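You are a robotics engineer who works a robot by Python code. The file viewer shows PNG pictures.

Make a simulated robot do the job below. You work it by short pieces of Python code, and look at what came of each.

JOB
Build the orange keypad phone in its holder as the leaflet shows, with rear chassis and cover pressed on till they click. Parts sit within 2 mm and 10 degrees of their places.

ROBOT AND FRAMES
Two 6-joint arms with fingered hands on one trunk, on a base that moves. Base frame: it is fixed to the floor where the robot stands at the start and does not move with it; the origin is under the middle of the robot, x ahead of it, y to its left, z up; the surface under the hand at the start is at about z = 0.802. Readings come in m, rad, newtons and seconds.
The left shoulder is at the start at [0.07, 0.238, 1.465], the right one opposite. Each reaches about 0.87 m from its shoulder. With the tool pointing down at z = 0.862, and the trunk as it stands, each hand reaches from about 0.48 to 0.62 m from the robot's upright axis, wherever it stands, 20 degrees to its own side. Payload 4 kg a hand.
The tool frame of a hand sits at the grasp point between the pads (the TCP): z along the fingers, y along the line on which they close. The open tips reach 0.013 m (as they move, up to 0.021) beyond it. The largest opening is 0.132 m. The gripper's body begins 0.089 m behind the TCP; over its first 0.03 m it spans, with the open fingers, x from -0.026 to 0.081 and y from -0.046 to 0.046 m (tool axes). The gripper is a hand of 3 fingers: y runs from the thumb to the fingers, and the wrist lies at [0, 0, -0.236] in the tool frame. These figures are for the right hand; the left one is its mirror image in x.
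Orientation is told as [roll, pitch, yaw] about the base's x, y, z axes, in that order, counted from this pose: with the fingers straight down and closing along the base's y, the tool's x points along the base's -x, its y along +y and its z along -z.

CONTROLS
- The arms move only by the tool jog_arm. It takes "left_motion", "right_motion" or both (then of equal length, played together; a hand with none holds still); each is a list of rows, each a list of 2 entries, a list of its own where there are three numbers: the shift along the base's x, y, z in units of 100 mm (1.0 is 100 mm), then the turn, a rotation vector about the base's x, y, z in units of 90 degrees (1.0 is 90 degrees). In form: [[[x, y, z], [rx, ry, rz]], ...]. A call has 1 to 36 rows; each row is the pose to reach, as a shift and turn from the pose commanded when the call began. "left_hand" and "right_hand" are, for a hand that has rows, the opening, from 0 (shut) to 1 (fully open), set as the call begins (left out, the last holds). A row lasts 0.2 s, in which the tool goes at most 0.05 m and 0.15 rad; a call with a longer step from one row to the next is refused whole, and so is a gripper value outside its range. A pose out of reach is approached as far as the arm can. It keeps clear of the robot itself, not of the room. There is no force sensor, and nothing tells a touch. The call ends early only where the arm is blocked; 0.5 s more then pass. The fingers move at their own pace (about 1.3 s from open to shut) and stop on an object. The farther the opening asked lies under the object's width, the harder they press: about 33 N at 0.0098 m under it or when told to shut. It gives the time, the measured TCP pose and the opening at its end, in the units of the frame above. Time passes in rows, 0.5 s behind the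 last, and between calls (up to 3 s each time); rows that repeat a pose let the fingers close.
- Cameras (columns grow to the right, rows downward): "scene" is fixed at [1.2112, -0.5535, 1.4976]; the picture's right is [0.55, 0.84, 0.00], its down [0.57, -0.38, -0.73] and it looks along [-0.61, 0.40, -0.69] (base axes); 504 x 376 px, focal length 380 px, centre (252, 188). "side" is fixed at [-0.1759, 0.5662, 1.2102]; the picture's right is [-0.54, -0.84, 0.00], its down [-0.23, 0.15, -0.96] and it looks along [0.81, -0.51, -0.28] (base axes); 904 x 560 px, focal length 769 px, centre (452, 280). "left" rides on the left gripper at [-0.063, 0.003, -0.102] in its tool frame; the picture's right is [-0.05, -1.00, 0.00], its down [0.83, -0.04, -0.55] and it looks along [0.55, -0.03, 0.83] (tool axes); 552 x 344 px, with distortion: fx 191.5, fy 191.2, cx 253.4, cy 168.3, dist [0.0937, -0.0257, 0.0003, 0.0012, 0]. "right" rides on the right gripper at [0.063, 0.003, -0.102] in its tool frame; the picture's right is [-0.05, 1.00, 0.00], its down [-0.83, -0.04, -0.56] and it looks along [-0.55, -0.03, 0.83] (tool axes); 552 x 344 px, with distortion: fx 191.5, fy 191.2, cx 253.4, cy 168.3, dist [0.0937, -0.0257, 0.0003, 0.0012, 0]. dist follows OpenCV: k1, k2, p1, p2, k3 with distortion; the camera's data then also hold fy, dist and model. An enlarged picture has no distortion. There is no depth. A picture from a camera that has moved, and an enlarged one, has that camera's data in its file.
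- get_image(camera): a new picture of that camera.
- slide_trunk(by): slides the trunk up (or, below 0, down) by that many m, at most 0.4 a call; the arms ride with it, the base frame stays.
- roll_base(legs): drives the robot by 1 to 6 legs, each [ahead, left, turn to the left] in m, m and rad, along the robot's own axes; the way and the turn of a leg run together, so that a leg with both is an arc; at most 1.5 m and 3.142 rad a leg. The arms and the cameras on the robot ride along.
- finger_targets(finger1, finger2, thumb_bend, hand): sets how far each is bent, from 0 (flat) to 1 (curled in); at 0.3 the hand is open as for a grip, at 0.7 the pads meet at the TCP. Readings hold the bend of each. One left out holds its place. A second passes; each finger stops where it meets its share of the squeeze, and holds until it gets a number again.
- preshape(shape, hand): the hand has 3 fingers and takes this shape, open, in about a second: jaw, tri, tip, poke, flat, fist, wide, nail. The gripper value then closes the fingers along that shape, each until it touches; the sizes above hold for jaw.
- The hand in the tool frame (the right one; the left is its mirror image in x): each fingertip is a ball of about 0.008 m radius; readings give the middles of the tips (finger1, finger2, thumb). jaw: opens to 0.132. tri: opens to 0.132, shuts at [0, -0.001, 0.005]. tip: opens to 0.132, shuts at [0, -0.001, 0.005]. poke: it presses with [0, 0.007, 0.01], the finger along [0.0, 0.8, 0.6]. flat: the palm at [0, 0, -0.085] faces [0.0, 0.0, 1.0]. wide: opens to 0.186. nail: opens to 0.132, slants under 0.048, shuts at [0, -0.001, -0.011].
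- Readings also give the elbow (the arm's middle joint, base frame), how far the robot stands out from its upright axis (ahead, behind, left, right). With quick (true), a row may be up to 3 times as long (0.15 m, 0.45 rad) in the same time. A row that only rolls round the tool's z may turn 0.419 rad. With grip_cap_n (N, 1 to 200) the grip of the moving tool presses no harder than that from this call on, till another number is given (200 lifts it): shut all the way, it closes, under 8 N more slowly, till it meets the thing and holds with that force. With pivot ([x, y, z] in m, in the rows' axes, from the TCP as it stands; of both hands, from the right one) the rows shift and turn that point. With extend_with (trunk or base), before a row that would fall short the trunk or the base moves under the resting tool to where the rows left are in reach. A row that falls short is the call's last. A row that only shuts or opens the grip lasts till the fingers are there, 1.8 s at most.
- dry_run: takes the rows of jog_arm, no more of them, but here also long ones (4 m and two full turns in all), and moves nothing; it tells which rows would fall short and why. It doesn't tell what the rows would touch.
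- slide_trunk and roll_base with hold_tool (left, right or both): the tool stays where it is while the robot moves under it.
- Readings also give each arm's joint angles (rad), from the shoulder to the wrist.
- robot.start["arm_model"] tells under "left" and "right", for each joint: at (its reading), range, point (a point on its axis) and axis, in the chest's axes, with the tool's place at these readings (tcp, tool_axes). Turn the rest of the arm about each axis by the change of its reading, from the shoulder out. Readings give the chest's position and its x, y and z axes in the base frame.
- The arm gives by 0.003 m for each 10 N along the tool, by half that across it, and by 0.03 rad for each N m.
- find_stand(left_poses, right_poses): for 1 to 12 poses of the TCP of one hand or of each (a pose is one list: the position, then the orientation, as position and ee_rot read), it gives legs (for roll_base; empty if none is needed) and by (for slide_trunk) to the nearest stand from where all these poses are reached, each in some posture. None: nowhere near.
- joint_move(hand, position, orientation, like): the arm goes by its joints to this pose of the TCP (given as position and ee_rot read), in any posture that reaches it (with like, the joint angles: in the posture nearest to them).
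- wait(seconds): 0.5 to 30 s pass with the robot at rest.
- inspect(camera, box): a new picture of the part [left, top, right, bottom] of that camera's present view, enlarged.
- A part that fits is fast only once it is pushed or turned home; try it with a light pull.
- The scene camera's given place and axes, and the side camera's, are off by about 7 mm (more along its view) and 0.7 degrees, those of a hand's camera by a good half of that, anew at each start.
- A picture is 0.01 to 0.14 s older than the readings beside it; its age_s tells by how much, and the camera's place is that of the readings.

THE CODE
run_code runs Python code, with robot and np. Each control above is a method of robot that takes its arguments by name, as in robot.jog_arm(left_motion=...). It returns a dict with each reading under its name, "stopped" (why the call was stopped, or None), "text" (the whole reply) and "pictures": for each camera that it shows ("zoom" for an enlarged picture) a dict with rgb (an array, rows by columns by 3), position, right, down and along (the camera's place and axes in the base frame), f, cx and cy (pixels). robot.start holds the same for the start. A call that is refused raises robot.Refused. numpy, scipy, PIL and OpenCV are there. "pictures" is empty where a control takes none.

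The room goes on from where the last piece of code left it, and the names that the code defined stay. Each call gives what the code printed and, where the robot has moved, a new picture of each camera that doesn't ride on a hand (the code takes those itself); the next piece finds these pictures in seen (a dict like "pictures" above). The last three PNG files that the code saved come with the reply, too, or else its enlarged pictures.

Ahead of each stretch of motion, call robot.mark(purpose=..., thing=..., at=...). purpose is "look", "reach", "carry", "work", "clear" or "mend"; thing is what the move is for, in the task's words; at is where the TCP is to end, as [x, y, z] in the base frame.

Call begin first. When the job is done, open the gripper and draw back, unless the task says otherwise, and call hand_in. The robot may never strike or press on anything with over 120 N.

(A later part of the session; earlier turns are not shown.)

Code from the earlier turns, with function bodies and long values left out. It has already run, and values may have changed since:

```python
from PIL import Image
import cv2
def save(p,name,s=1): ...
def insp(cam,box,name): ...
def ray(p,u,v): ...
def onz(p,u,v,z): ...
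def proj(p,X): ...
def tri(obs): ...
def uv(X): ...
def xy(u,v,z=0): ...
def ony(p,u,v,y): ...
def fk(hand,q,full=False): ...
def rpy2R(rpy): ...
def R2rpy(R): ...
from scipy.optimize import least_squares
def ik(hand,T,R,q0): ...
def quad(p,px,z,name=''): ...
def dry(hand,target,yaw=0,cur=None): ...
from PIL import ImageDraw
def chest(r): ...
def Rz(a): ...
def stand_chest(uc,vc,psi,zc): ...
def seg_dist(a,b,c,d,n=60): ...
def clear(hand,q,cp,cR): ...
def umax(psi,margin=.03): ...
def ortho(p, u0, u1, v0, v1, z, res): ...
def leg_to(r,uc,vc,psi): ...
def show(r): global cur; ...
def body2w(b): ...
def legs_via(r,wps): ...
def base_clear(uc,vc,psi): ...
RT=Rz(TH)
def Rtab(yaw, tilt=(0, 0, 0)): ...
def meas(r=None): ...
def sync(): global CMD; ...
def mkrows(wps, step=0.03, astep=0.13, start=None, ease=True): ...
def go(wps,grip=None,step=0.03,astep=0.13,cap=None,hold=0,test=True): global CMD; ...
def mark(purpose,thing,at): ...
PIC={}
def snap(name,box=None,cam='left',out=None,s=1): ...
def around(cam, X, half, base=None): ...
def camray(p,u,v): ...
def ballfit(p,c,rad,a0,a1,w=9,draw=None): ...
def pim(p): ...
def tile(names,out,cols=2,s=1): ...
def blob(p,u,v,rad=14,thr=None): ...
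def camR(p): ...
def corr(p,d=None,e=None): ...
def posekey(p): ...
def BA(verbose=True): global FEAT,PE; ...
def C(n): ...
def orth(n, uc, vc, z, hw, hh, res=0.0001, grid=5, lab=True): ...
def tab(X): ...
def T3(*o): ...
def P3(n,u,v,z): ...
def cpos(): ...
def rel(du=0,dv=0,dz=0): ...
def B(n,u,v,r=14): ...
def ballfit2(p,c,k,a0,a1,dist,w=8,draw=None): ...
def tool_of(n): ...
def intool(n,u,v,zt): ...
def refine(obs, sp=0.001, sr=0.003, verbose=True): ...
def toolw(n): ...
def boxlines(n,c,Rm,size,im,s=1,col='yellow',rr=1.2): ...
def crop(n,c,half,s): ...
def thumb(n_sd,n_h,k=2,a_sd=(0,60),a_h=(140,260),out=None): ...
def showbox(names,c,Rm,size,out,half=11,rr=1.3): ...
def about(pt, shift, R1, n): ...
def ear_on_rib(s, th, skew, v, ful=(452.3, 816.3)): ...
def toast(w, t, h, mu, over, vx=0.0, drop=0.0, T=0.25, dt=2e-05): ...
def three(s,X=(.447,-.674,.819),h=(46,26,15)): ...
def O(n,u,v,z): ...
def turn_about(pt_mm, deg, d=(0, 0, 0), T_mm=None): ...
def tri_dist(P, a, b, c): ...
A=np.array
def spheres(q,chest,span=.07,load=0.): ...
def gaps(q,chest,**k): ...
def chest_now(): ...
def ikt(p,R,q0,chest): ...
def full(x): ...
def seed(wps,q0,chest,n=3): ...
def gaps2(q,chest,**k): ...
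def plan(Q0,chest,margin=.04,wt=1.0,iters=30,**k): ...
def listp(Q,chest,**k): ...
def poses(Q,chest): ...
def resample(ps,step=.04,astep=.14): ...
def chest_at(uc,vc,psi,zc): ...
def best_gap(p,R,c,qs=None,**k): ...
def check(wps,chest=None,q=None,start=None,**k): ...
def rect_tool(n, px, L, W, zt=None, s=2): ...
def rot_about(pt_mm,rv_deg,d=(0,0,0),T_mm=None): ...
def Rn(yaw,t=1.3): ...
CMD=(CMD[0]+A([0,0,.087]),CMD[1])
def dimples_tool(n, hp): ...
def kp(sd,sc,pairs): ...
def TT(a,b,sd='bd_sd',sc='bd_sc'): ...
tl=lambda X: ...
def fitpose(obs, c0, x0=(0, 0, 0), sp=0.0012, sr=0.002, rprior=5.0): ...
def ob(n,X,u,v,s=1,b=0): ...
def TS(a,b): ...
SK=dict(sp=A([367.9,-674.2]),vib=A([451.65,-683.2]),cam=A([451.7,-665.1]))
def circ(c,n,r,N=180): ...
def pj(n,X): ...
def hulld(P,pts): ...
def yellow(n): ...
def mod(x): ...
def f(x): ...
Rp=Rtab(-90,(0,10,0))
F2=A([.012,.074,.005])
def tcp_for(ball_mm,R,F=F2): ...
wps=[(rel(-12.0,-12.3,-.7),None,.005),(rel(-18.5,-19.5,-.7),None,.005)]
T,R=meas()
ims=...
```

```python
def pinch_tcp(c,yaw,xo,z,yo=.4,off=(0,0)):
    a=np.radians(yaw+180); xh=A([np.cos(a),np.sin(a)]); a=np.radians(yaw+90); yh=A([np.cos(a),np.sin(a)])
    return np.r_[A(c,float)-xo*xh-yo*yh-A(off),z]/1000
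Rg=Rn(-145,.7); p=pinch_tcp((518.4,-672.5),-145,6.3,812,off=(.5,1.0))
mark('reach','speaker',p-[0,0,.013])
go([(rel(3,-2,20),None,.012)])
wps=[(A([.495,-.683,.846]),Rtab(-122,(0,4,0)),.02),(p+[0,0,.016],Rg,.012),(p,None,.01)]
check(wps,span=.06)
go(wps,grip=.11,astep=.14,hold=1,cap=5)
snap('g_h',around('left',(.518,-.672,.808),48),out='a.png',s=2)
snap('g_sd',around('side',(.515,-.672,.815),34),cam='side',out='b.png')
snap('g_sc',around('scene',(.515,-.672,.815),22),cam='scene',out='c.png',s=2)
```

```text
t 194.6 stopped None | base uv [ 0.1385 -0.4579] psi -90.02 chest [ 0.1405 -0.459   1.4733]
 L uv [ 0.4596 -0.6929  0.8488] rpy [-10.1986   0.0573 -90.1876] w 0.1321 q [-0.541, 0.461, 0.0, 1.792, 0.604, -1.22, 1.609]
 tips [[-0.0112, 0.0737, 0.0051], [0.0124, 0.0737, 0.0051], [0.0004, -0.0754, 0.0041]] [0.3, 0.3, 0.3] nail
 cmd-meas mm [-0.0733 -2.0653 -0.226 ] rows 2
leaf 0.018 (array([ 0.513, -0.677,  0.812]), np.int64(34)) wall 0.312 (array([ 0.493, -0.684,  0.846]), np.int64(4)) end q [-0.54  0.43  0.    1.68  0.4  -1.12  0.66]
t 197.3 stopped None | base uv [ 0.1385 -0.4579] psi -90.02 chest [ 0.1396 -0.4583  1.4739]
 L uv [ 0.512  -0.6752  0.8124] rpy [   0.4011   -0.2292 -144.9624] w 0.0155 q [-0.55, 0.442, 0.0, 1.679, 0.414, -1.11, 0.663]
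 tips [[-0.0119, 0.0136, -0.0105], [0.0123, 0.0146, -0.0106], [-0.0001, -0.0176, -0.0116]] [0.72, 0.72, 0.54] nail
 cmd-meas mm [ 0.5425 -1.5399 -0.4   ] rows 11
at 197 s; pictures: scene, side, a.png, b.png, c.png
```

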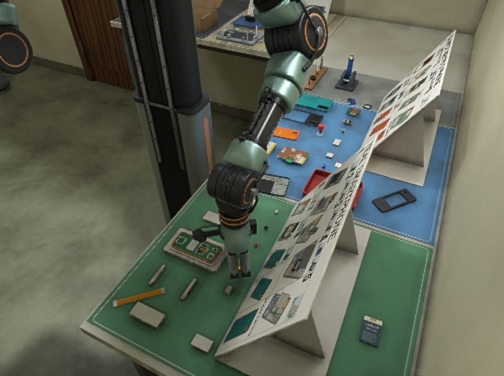

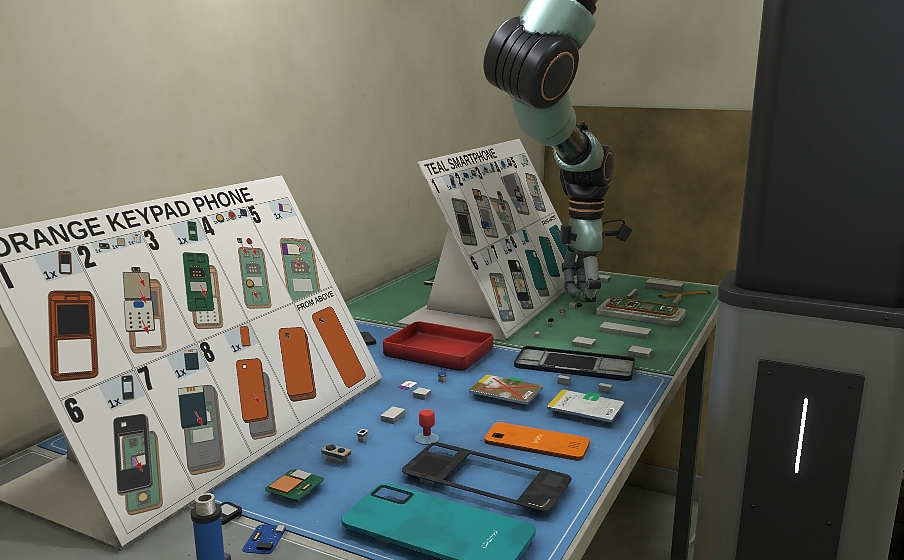

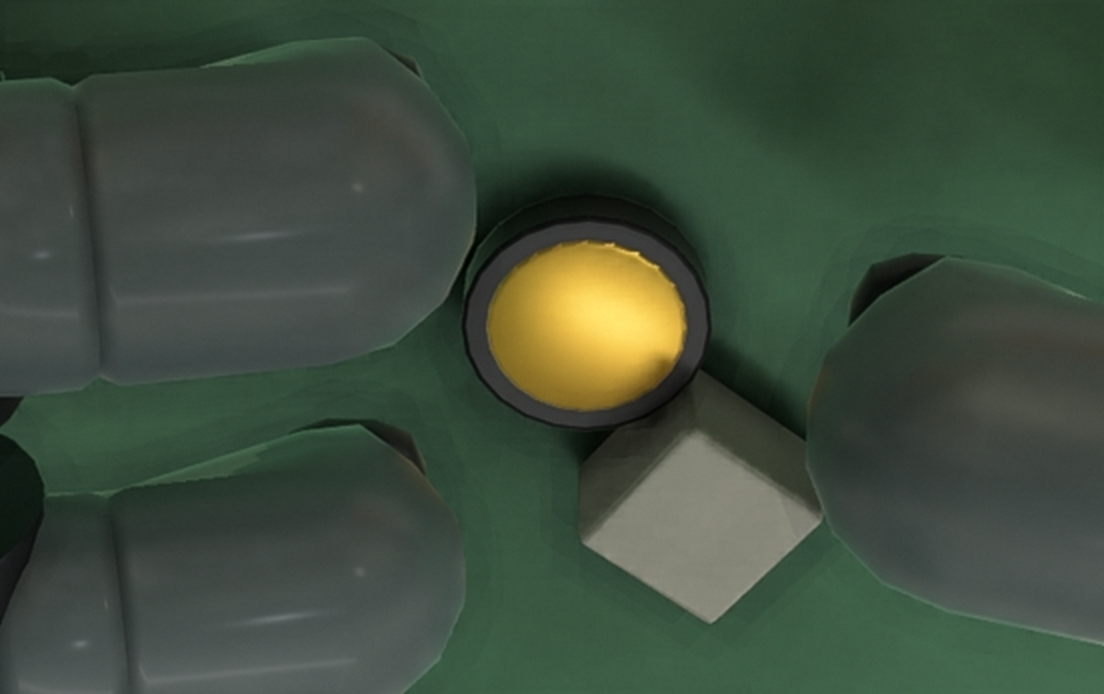

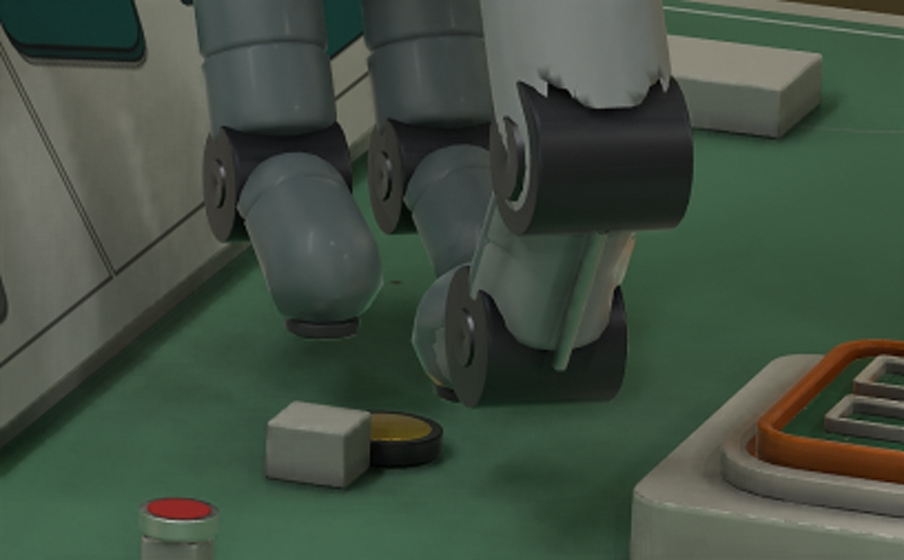

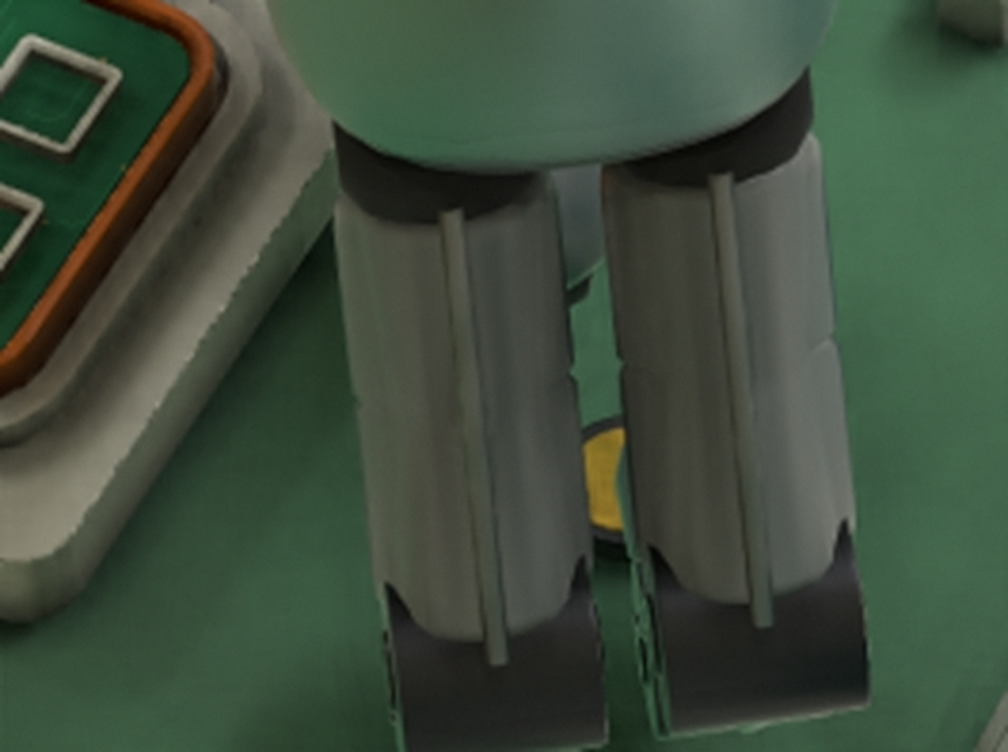

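```python
def cfit(P):
    M=np.c_[2*P[:,:2],np.ones(len(P))]; s=np.linalg.lstsq(M,(P[:,:2]**2).sum(1),rcond=None)[0]; return s[:2],np.sqrt(s[2]+s[0]**2+s[1]**2)
def rcfit(P):
    k=np.ones(len(P),bool)
    for i in range(6):
        c,r=cfit(P[k]); e=np.linalg.norm(P[:,:2]-c,axis=1)-r; k=e>-max(.08,np.std(e[k])*1.0)
    return c,r
def colcont(n,kind):
    im=PIC[n]['rgb'].astype(float)
    m=((im[...,0]>im[...,2]+45)&(im[...,0]>im[...,1]+5)) if kind=='y' else ((im[...,0]>im[...,1]*1.6+10)&(im[...,1]<im[...,2]*1.5+10))
    cs,_=cv2.findContours(m.astype('uint8'),cv2.RETR_EXTERNAL,cv2.CHAIN_APPROX_NONE); return max(cs,key=cv2.contourArea)[:,0]+.5
def disc_tool(n,pts,zt): 
    c,r=rcfit(A([intool(n,u,v,zt) for u,v in pts[::3]])); return c.round(2),round(2*r,2)
def disc_w(n,pts,z):
    c,r=rcfit(A([P3(n,u,v,z/1000) for u,v in pts[::3]])); return c.round(2),round(2*r,2)
ye=colcont('g_h','y')
for z in (804.8,805.2,805.6): print(z,disc_w('g_h',ye,z))
T,R=tool_of('g_h'); print(tab(T))
for zt in (6.5,7.2,8): print(zt,disc_tool('g_h',ye,zt))
rim=A([(463,322),(587,218),(710,322),(590,428),(500,252),(675,250),(497,395),(680,392)])/2
print(cfit(A([intool('g_h',u,v,7.2) for u,v in rim])))
print('nail corners',intool('g_h',423/2,75/2,-3).round(1),intool('g_h',426/2,470/2,-3).round(1),intool('g_h',850/2,322/2,-3.5).round(1), intool('g_h',350/2,420/2,-2.3).round(1),intool('g_h',915/2,254/2,-3).round(1))
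print('block',[P3('g_h',u/2,v/2,.8097).round(2) for u,v in ((698,428),(822,517),(711,623),(582,541))])
```

```text
804.8 (array([ 519.54, -671.55]), np.float64(11.85))
805.2 (array([ 519.34, -671.7 ]), np.float64(11.81))
805.6 (array([ 519.15, -671.86]), np.float64(11.77))
[ 513.89 -675.18  813.54]
6.5 (array([5.35, 0.32]), np.float64(11.62))
7.2 (array([5.78, 0.29]), np.float64(11.69))
8 (array([6.28, 0.25]), np.float64(11.78))
(array([5.7351, 0.2931]), np.float64(7.312141713422505))
nail corners [-15.1   9.9  -3. ] [ 9.4  9.3 -3. ] [ -1.9 -13.3  -3.5] [ 6.6 13.6 -2.3] [ -6.  -16.3  -3. ]
block [array([ 518.61, -663.91,  809.7 ]), array([ 518.97, -653.76,  809.7 ]), array([ 529.52, -653.7 ,  809.7 ]), array([ 529.47, -664.1 ,  809.7 ])]
at 197 s; pictures: none, as the robot has not moved
```

```python
go([(rel(0,0,-9),None,.009),(rel(0,0,-12.5),None,.004)],hold=1)
snap('g_h',around('left',(.518,-.672,.805),48),out='a.png',s=2)
snap('g_sd',around('side',(.515,-.672,.810),28),cam='side',out='b.png')
ye=colcont('g_h','y'); T,R=tool_of('g_h'); print(tab(T)); zt=tab(T)[2]-805.2
print(zt,disc_tool('g_h',ye,zt),disc_w('g_h',ye,805.2))
```

```text
t 198.0 stopped None | base uv [ 0.1385 -0.4579] psi -90.02 chest [ 0.1395 -0.4586  1.4739]
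 L uv [ 0.5122 -0.6749  0.7995] rpy [   0.4011   -0.2292 -144.9624] w 0.0144 q [-0.527, 0.419, 0.0, 1.625, 0.403, -1.082, 0.637]
 tips [[-0.0115, 0.0154, -0.0115], [0.0122, 0.0144, -0.0112], [-0.0008, -0.0157, -0.0122]] [0.71, 0.71, 0.55] nail
 cmd-meas mm [ 0.3389 -1.8842  0.    ] rows 3
[ 513.98 -675.31  799.59]
-5.610000000000014 (array([4.48, 0.47]), np.float64(11.58)) (array([ 517.9 , -673.08]), np.float64(11.56))
at 198 s; pictures: scene, side, a.png, b.png
```

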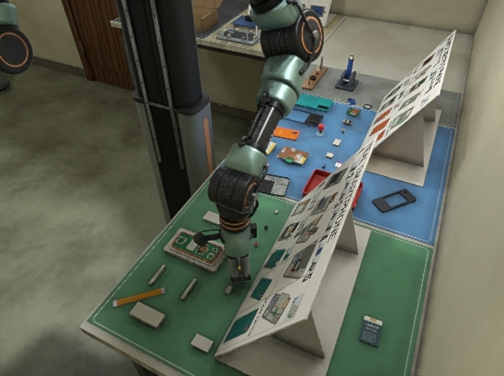

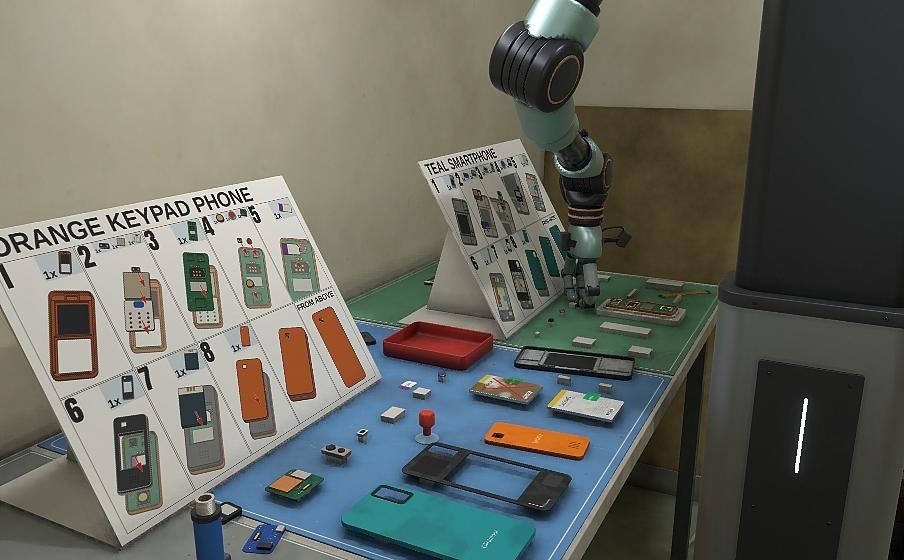

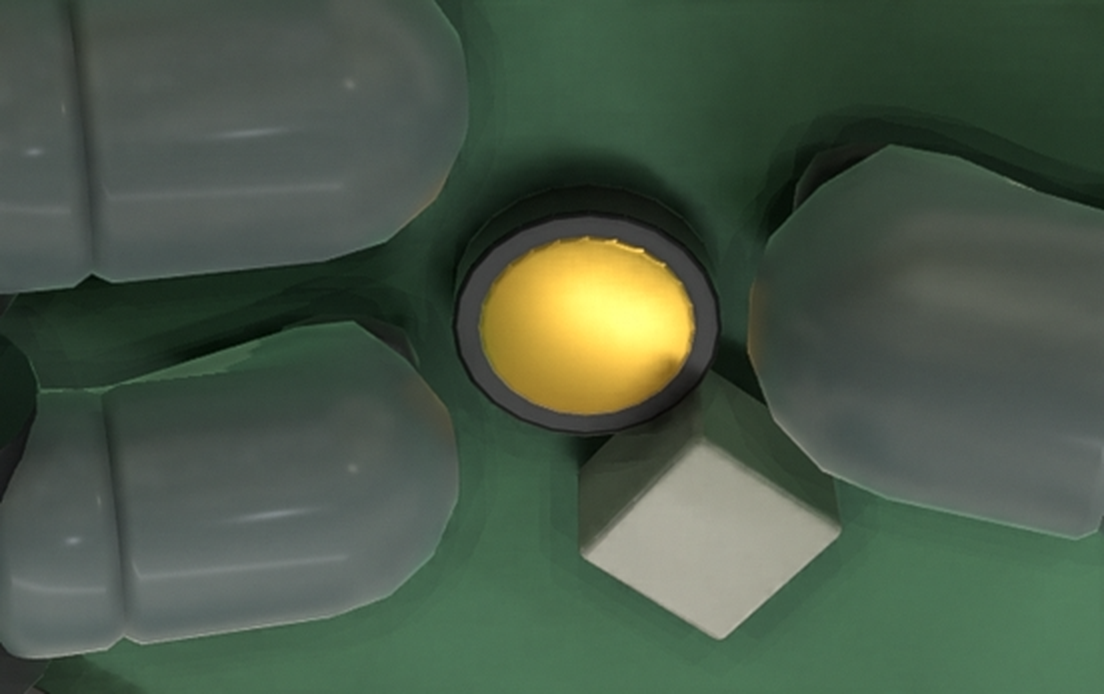

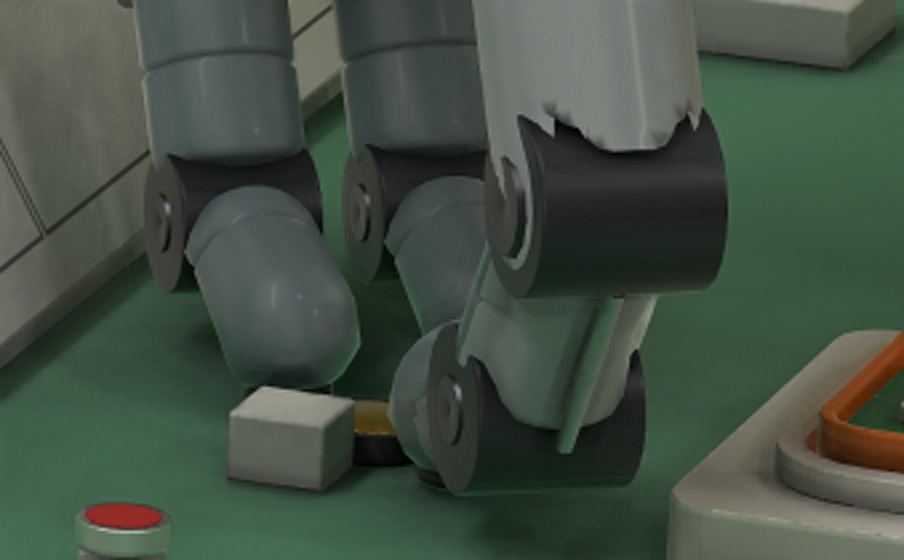

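```python
def nailboxes(T,R,w,zb=-2.3,dth=.7,y0=.4):
    g=(w+5.7)/2; out=[]
    for (x0,x1,ya,yb,z) in ((-17.3,-6.7,y0+g,y0+g+8.5,zb),(6.7,17.3,y0+g,y0+g+8.5,zb),(-6,6,y0-g,y0-g-9.5,zb-dth)):
        P=A([[x0,ya,z],[x1,ya,z],[x1,yb,z],[x0,yb,z]]); out.append(A(T)+P@(RT.T@R).T)
    return out
def overlay(n,polys,out,s=1,g=.7,col='red'):
    im=PIC[n]['rgb'].astype(float); im=cv2.resize((255*(im/255)**g).astype('uint8'),None,fx=s,fy=s,interpolation=cv2.INTER_CUBIC); im=Image.fromarray(im); d=ImageDraw.Draw(im)
    for P in polys:
        q=pj(n,P)*s; d.line([tuple(x) for x in np.vstack([q,q[:1]])],fill=col)
    if out: im.save(out)
    return im
snap('g_sd',around('side',(.512,-.668,.806),16),cam='side')
R=CMD[1]; T=A([513.2,-675.6,801.2])
overlay('g_sd',nailboxes(T,R,14.4)+[circ([518.7,-672.2,805.2],[0,0,1],7.42),circ([518.7,-672.2,802],[0,0,1],7.42)],'b.png',s=1.6)
```

```text
at 198 s; pictures: b.png
```

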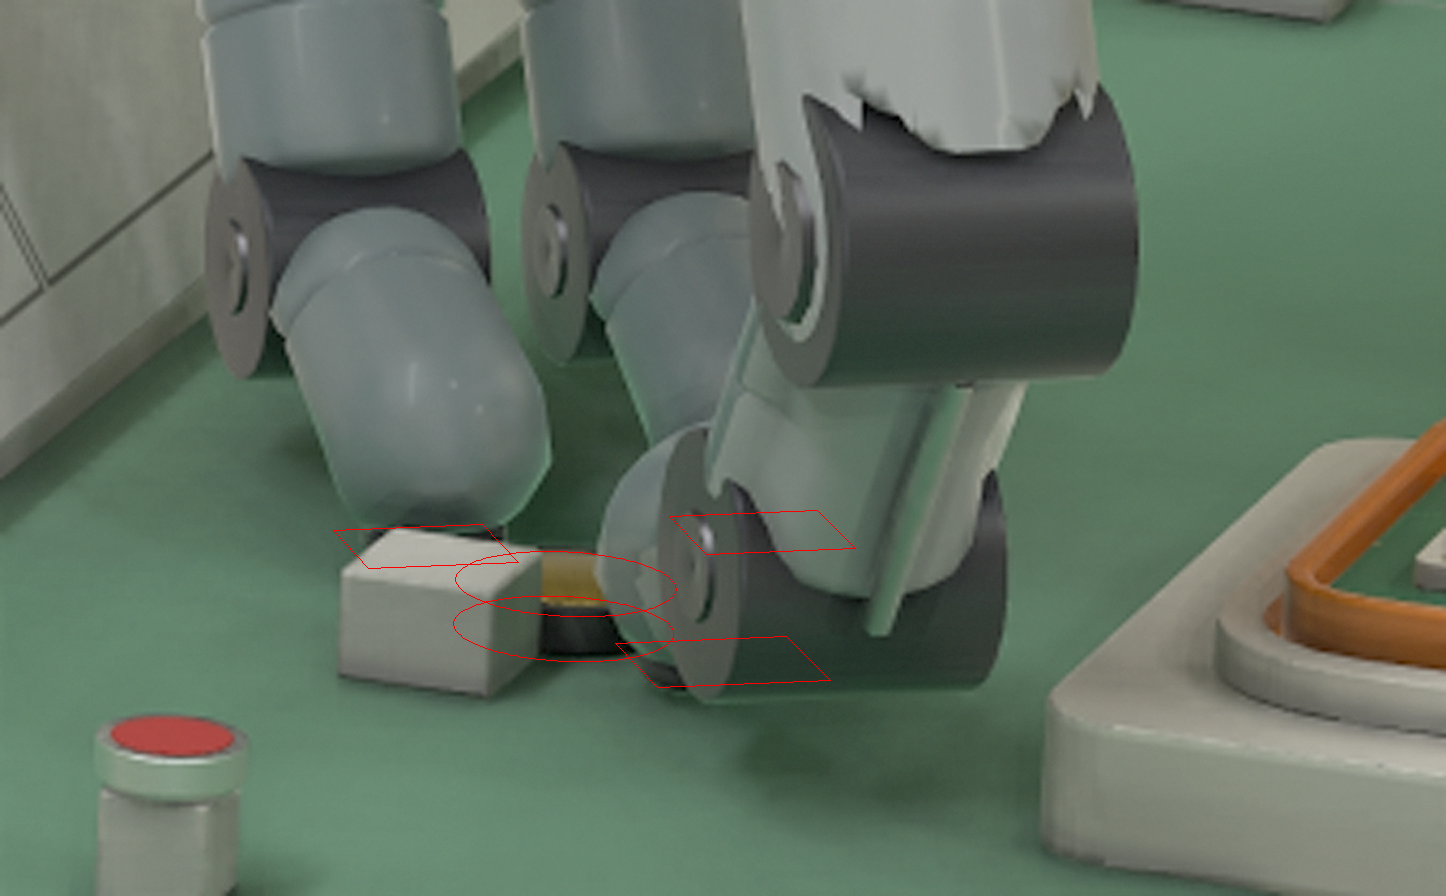

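```python
go([(rel(0,0,-.3),None)],grip=0,cap=4,hold=2)
snap('g_h2',around('left',(.518,-.672,.805),48),out='a.png',s=2)
snap('g_sd2',around('side',(.512,-.668,.806),28),cam='side',out='b.png')
ye=colcont('g_h2','y')
for zt in (-4.5,-3.8,-3): print(zt,disc_tool('g_h2',ye,zt))
```

```text
t 199.5 stopped None | base uv [ 0.1385 -0.4579] psi -90.02 chest [ 0.1395 -0.4583  1.4739]
 L uv [ 0.5132 -0.6748  0.8003] rpy [   0.3438   -0.1146 -144.9624] w 0.0056 q [-0.529, 0.419, 0.0, 1.627, 0.403, -1.084, 0.639]
 tips [[-0.0119, 0.0056, -0.0108], [0.0126, 0.0133, -0.0106], [-0.0007, -0.0122, -0.0121]] [0.75, 0.72, 0.89] nail
 cmd-meas mm [-0.6551 -1.9934 -1.1   ] rows 3
-4.5 (array([3.66, 0.59]), np.float64(11.8))
-3.8 (array([4.13, 0.56]), np.float64(11.88))
-3 (array([4.66, 0.52]), np.float64(11.98))
at 200 s; pictures: scene, side, a.png, b.png
```

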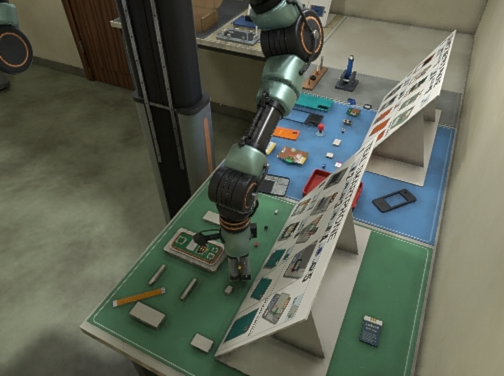

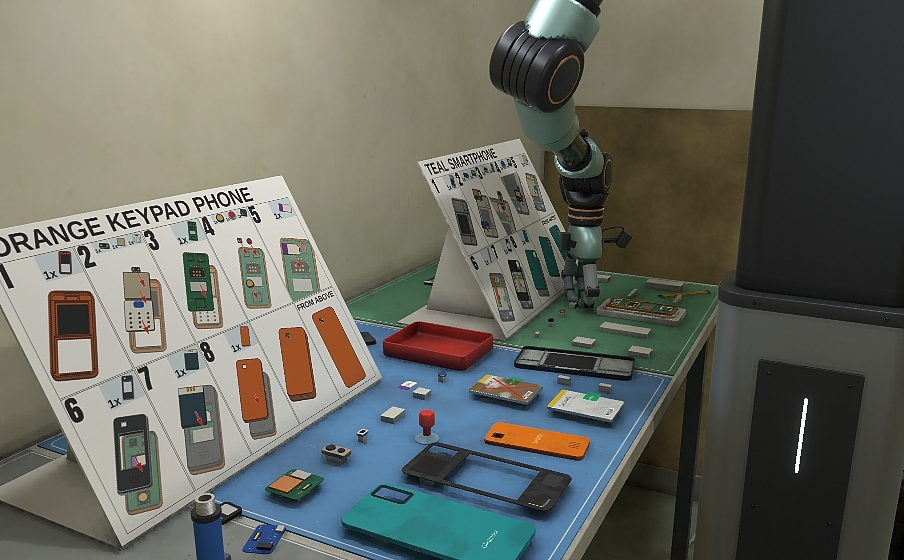

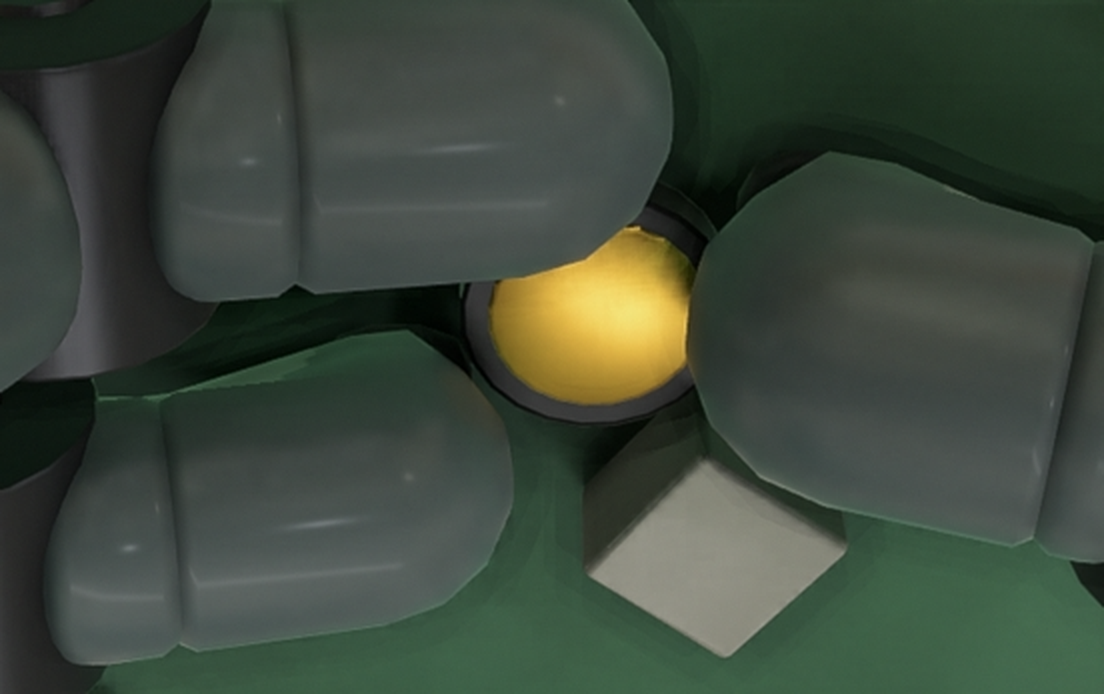

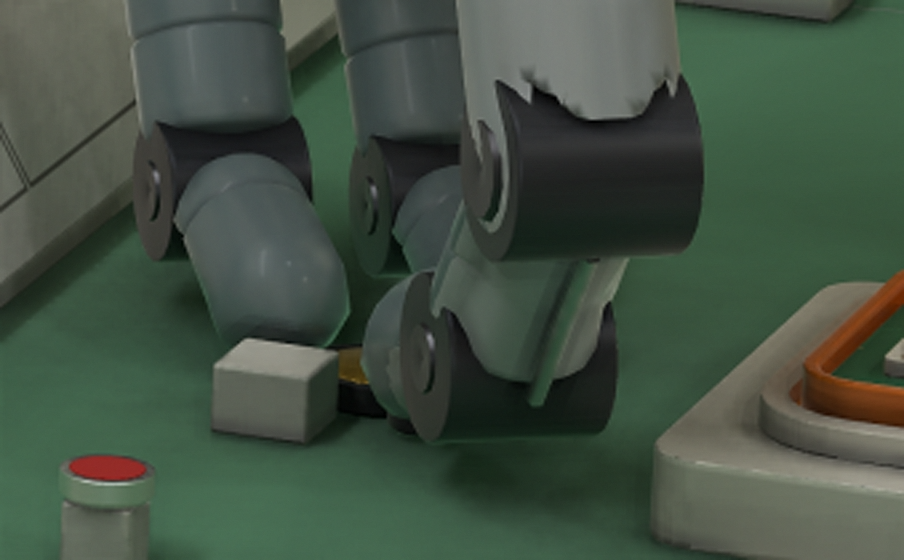

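```python
R9=Rn(-90,.7); p=pinch_tcp(SK['sp'],-90,4.0,821,yo=.55,off=(.3,1.2))
mark('carry','speaker',p-[0,0,.005])
go([(rel(0,0,16),None,.008),(rel(-4,0,32),None,.016)])
snap('g_h3',around('left',cpos()+[.004,.002,.004],48),out='c.png',s=2)
ye=colcont('g_h3','y')
for zt in (-4.5,-3.8): print(zt,disc_tool('g_h3',ye,zt))
```

```text
t 200.8 stopped None | base uv [ 0.1385 -0.4579] psi -90.02 chest [ 0.1395 -0.4583  1.4739]
 L uv [ 0.5085 -0.6746  0.8307] rpy [   0.4011   -0.1146 -144.9624] w 0.0051 q [-0.586, 0.471, 0.0, 1.765, 0.421, -1.15, 0.709]
 tips [[-0.0125, 0.0052, -0.0117], [0.0126, 0.0133, -0.0106], [-0.0001, -0.0114, -0.0125]] [0.76, 0.72, 0.89] nail
 cmd-meas mm [-0.0062 -2.1868  0.5   ] rows 4
-4.5 (array([3.91, 0.93]), np.float64(11.75))
-3.8 (array([4.38, 0.9 ]), np.float64(11.83))
at 201 s; pictures: scene, side, c.png
```

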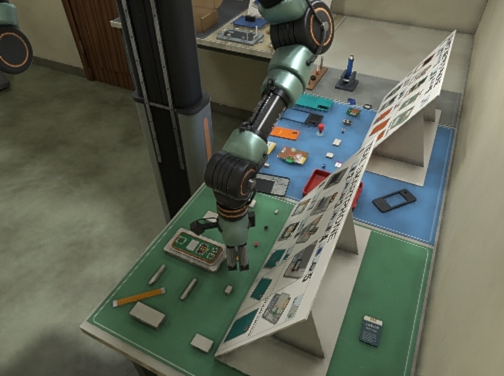

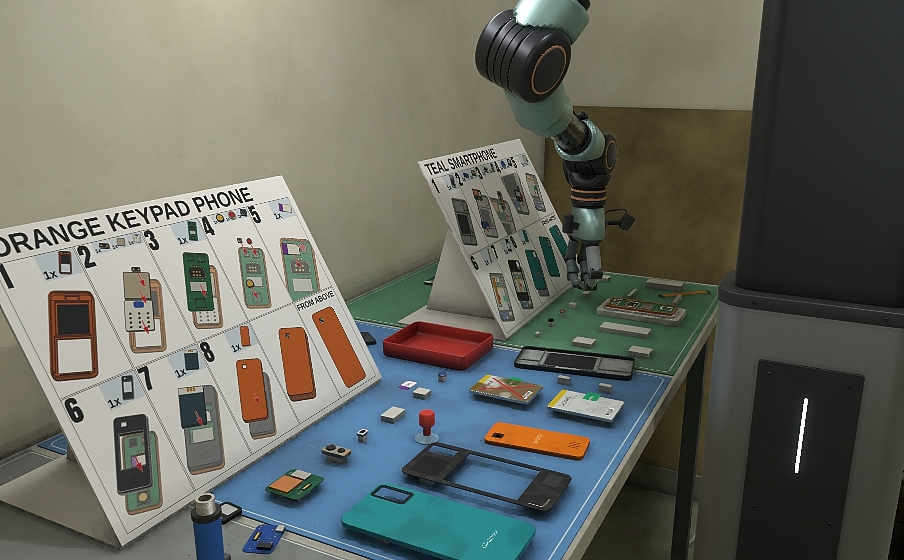

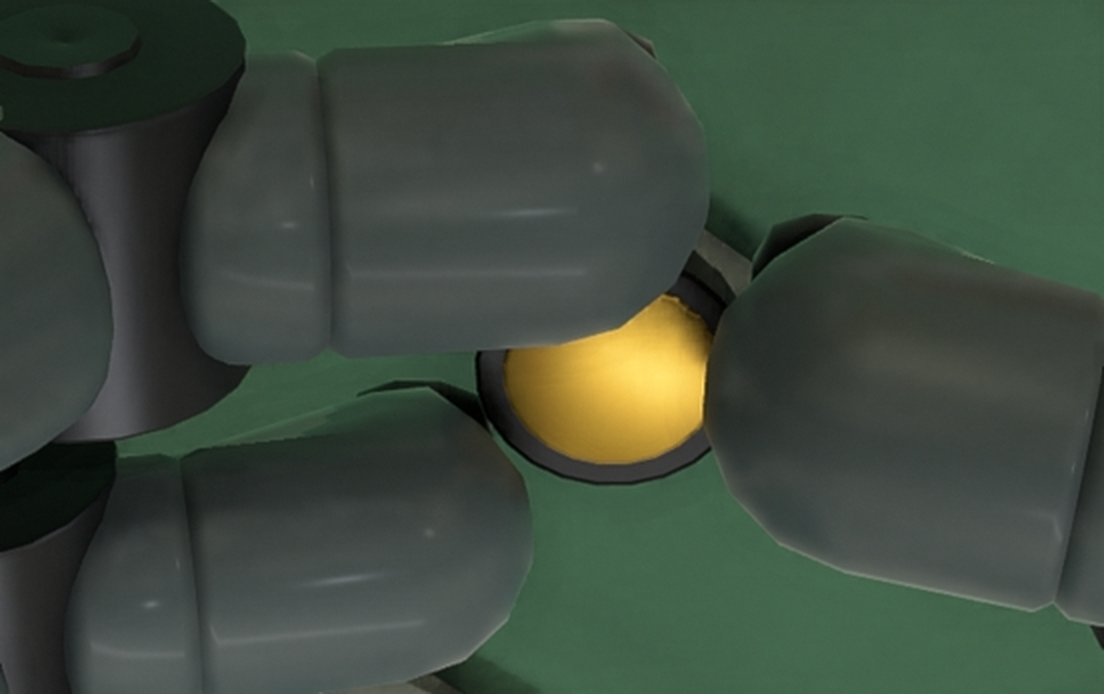

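```python
p=pinch_tcp(SK['sp'],-90,4.2,821,yo=.9,off=(.2,1.2))
go([(p+[.010,0,.012],R9,.02),(p+[0,0,.004],None,.012),(p,None,.005)],astep=.13,hold=1)
X=(.368,-.674,.821)
snap('s_h',around('left',X,48),out='a.png',s=2)
snap('s_sd',around('side',X,28),cam='side',out='b.png')
snap('s_sc',around('scene',X,16),cam='scene',out='c.png',s=2)
```

```text
t 203.6 stopped None | base uv [ 0.1385 -0.4579] psi -90.02 chest [ 0.1372 -0.46    1.4745]
 L uv [ 0.3679 -0.6781  0.8222] rpy [  0.573   -0.0573 -90.1303] w 0.004 q [-0.546, -0.044, 0.0, 1.801, -0.051, -1.25, 1.562]
 tips [[-0.0125, 0.0052, -0.0117], [0.0126, 0.0133, -0.0106], [0.0, -0.0121, -0.0105]] [0.76, 0.72, 0.58] nail
 cmd-meas mm [-1.1411 -1.4673 -1.2   ] rows 12
at 204 s; pictures: scene, side, a.png, b.png, c.png
```

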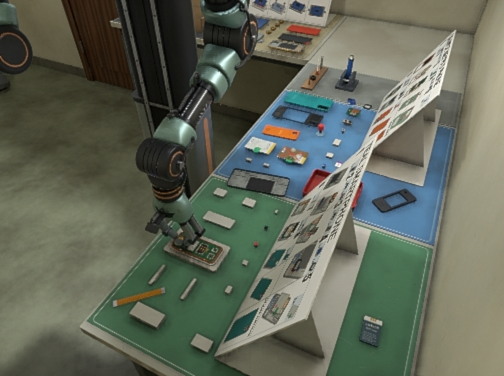

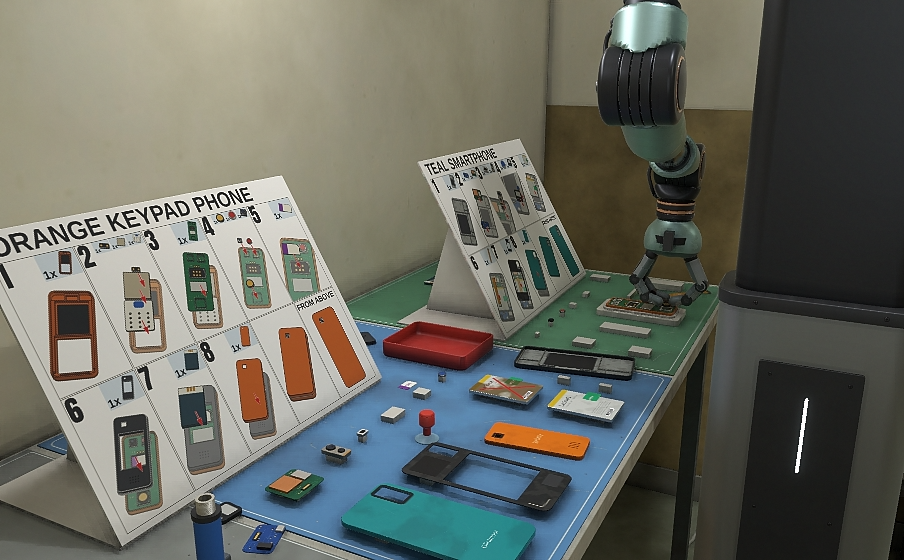

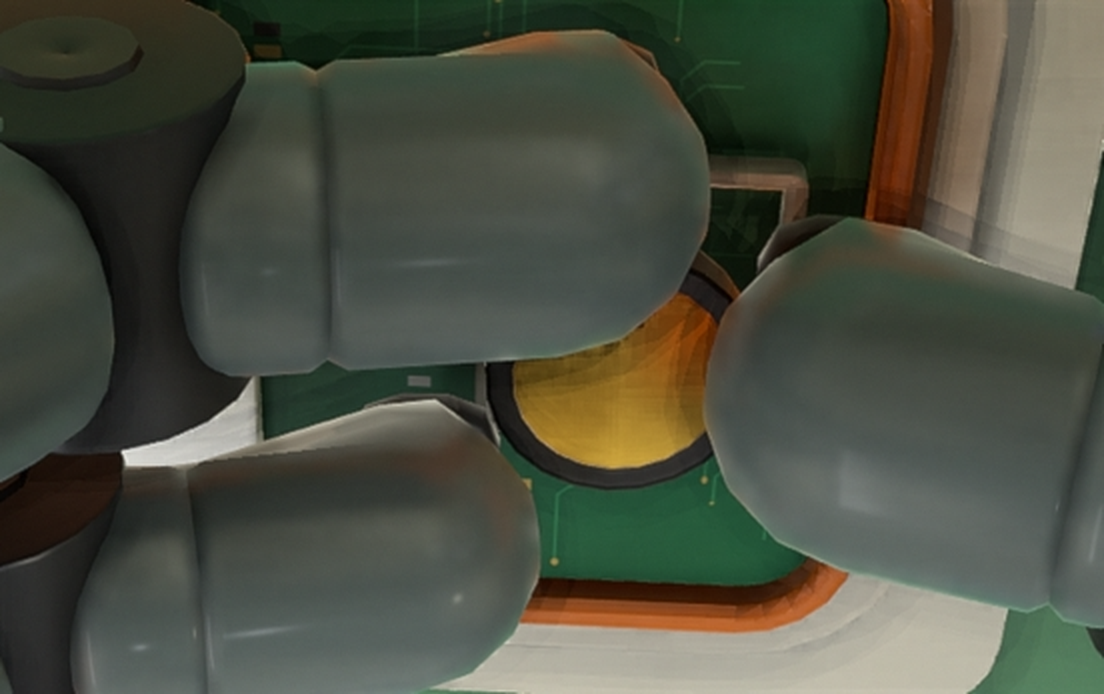

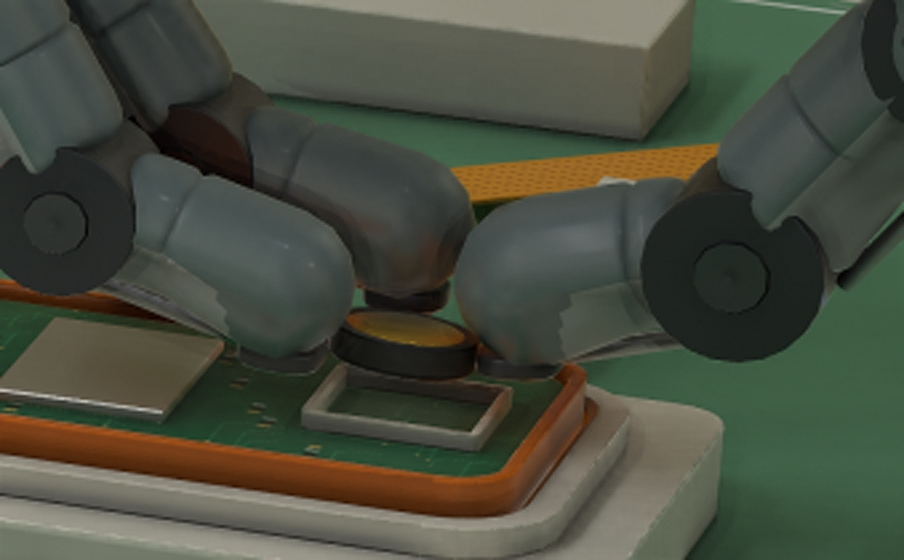

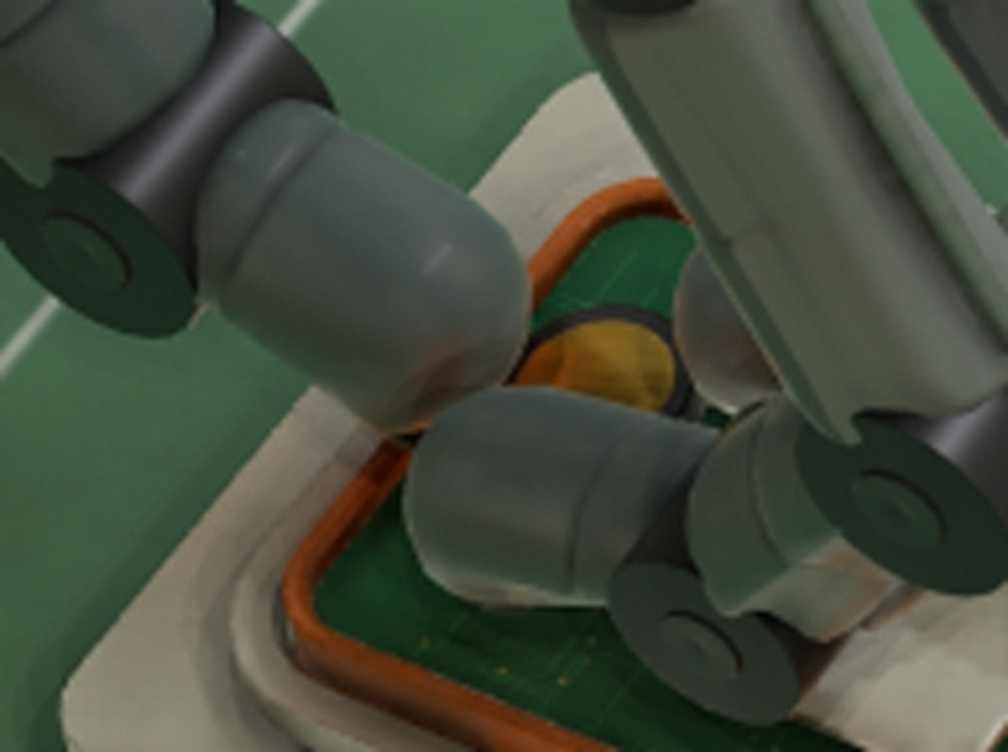

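```python
def fitdisc(x0,inner,sil,r,t,ri,verbose=True):
    # inner: {pic: pts on the coloured circle}; sil: {pic: pts on the outline}
    def mod(x):
        n=A([x[3],x[4],1.]); n/=np.linalg.norm(n)
        return np.vstack([circ(x[:3],n,r,90),circ(x[:3]-n*t,n,r,90)]),circ(x[:3],n,ri,90)
    def f(x):
        P,Y=mod(x); o=[]
        for n,pts in inner.items(): o.append(hulld(pj(n,Y),pts)*np.linalg.norm(C(n)['position']-RT@x[:3]/1000)/C(n)['f']*1000)
        for n,pts in sil.items(): o.append(hulld(pj(n,P),pts)*np.linalg.norm(C(n)['position']-RT@x[:3]/1000)/C(n)['f']*1000)
        return np.r_[np.concatenate(o),x[3:]*.3]
    x0=np.r_[x0,0,0]; g=lambda d:f(x0+d-1)
    s=least_squares(g,np.ones(5),diff_step=3e-3,x_scale=[1,1,1,.1,.1]); x=x0+s.x-1
    if verbose: print('top centre',x[:3].round(2),'normal lean deg',np.degrees(x[3:]).round(1),'rms mm',np.std(s.fun).round(3))
    return x,mod(x)
sdo=A([(331,330),(336,317),(355,310),(385,308),(430,314),(465,328),(478,346),(476,366),(455,377),(420,379),(375,373),(342,360)])
sdi=A([(347,320),(365,312),(400,312),(440,321),(463,338),(445,346),(410,345),(370,336)])
sci=A([(540,350),(570,328),(610,320),(650,331),(672,358),(674,385),(660,410)])/2; sco=A([(560,320),(615,304),(665,318)])/2
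hi=A([(513,385),(530,428),(565,458),(610,468),(660,460),(703,433),(680,293),(715,322)])/2; ho=A([(487,380),(510,440),(560,477),(610,488),(670,478),(710,455)])/2
x,M=fitdisc([368,-674,826],{'s_sd':sdi,'s_sc':sci},{'s_sd':sdo,'s_sc':sco},7.42,3.1,5.9)
refine([('s_h',(358.75,-683.4,819.2),806/2,172/2),('s_h',(359.95,-682.2,819.2),783/2,193/2)])
x2,M=fitdisc(x[:3],{'s_sd':sdi,'s_sc':sci,'s_h':hi},{'s_sd':sdo,'s_sc':sco,'s_h':ho},7.42,3.1,5.9)
sq=lambda c,h,z:A([[c[0]-h,c[1]-h,z],[c[0]+h,c[1]-h,z],[c[0]+h,c[1]+h,z],[c[0]-h,c[1]+h,z]])
pl=[M[0][:90],M[0][90:],M[1],sq(SK['sp'],9.15,819.2),sq(SK['sp'],7.95,819.2)]
overlay('s_sd',pl,'b.png',s=1.6); overlay('s_h',pl,'a.png',s=2)
```

```text
top centre [ 368.65 -674.28  826.57] normal lean deg [-3.4 -2.2] rms mm 0.115
pose fix [1.5  0.67 0.15] [-0.  0. -0.] res [ 0.2  0.7 -0.3 -0.7]
top centre [ 368.56 -674.36  826.54] normal lean deg [-3.3 -2.3] rms mm 0.137
at 204 s; pictures: b.png, a.png
```

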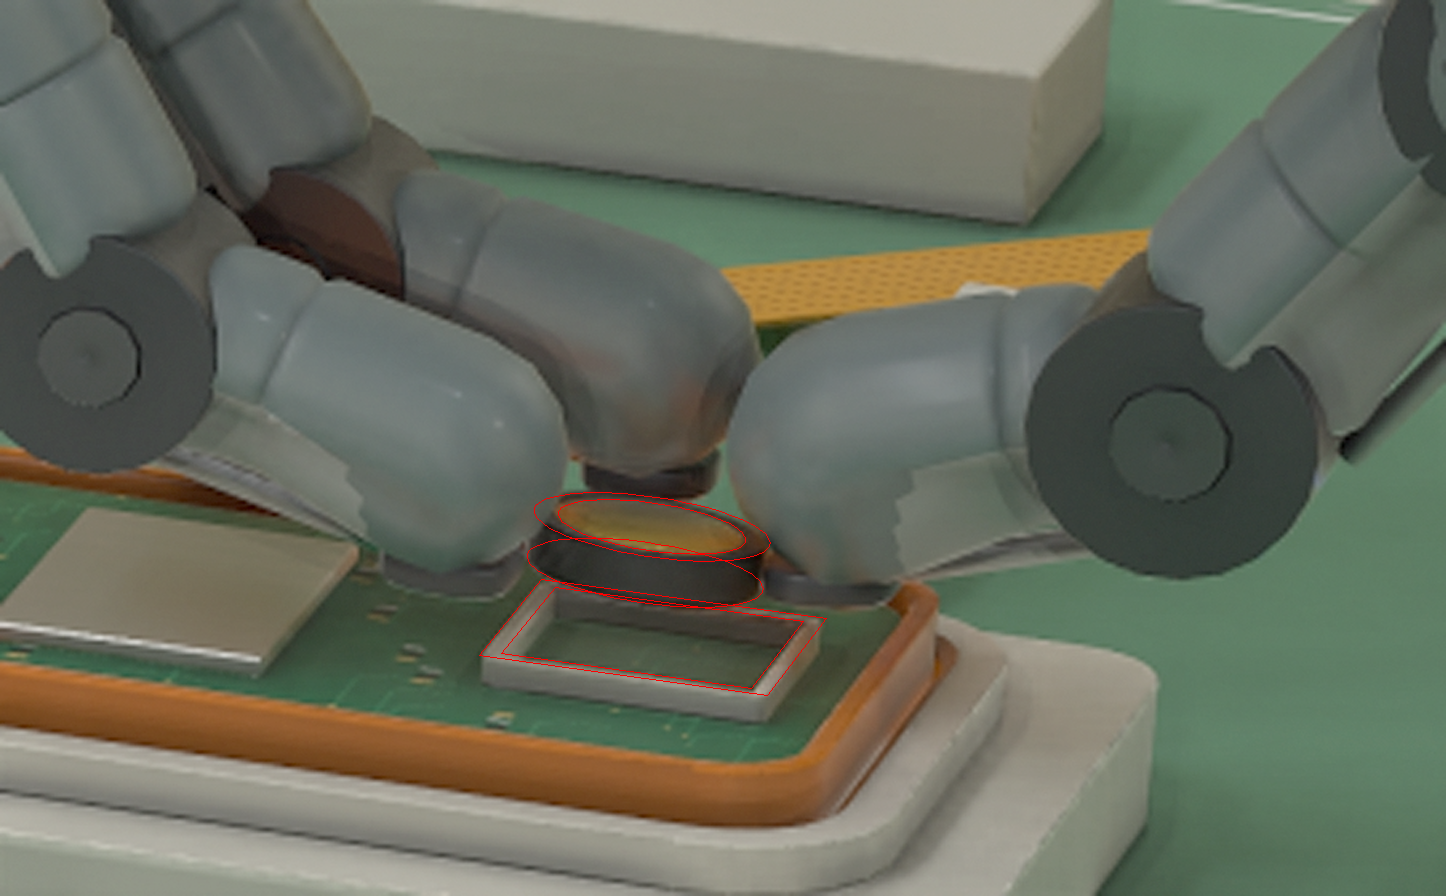

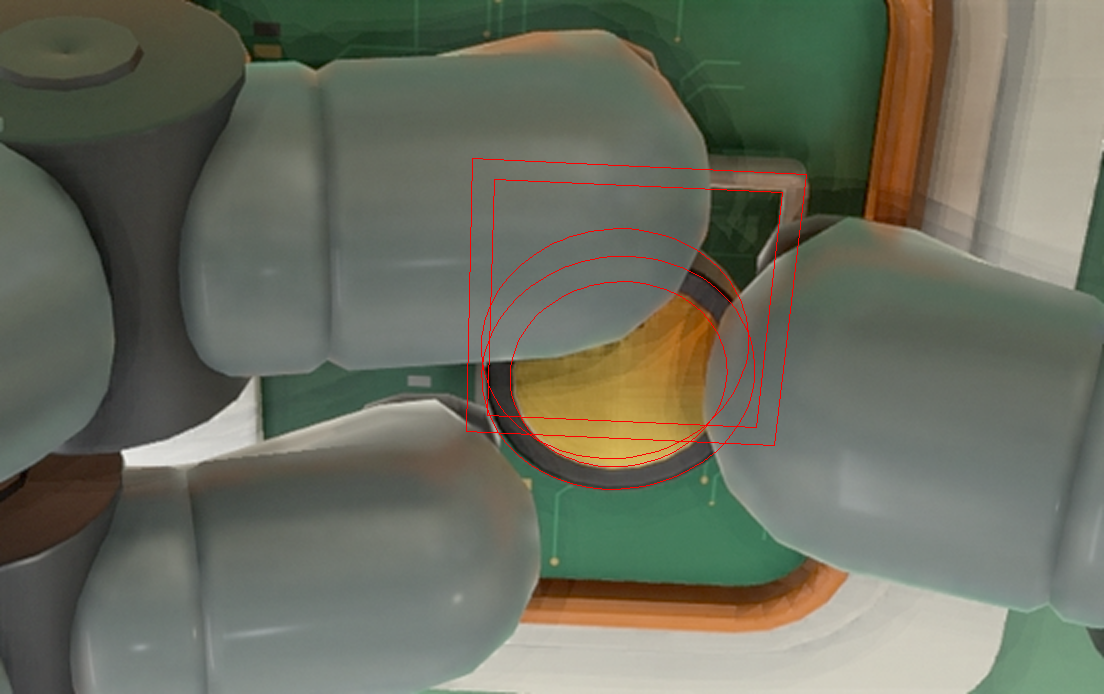

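```python
go([(rel(-.8,0,-2.5),None),(rel(-.8,0,-4.4),None)],hold=1)
X=(.368,-.674,.820)
snap('s_h',around('left',X,48),out='a.png',s=2)
snap('s_sd',around('side',X,28),cam='side')
snap('s_sc',around('scene',X,16),cam='scene')
def discpolys(c,lean,r,t,ri):
    n=A([*np.radians(lean),1.]); n/=np.linalg.norm(n); return [circ(c,n,r,60),circ(A(c)-n*t,n,r,60),circ(c,n,ri,60)]
pl=discpolys([367.8,-674.3,822.15],(-3.3,-2.3),7.42,3.1,5.9)+[sq(SK['sp'],9.15,819.2),sq(SK['sp'],7.95,819.2)]
overlay('s_sd',pl,'b.png',s=1.6); overlay('s_sc',pl,'c.png',s=2)
```

```text
t 204.5 stopped None | base uv [ 0.1385 -0.4579] psi -90.02 chest [ 0.137  -0.46    1.4745]
 L uv [ 0.3671 -0.6788  0.8174] rpy [  0.573   -0.0573 -90.1303] w 0.004 q [-0.539, -0.045, 0.0, 1.782, -0.052, -1.237, 1.562]
 tips [[-0.0125, 0.0052, -0.0117], [0.0126, 0.0133, -0.0106], [0.0, -0.0121, -0.0105]] [0.76, 0.72, 0.58] nail
 cmd-meas mm [-1.0878 -0.8102 -0.8   ] rows 3
at 205 s; pictures: scene, side, a.png, b.png, c.png
```

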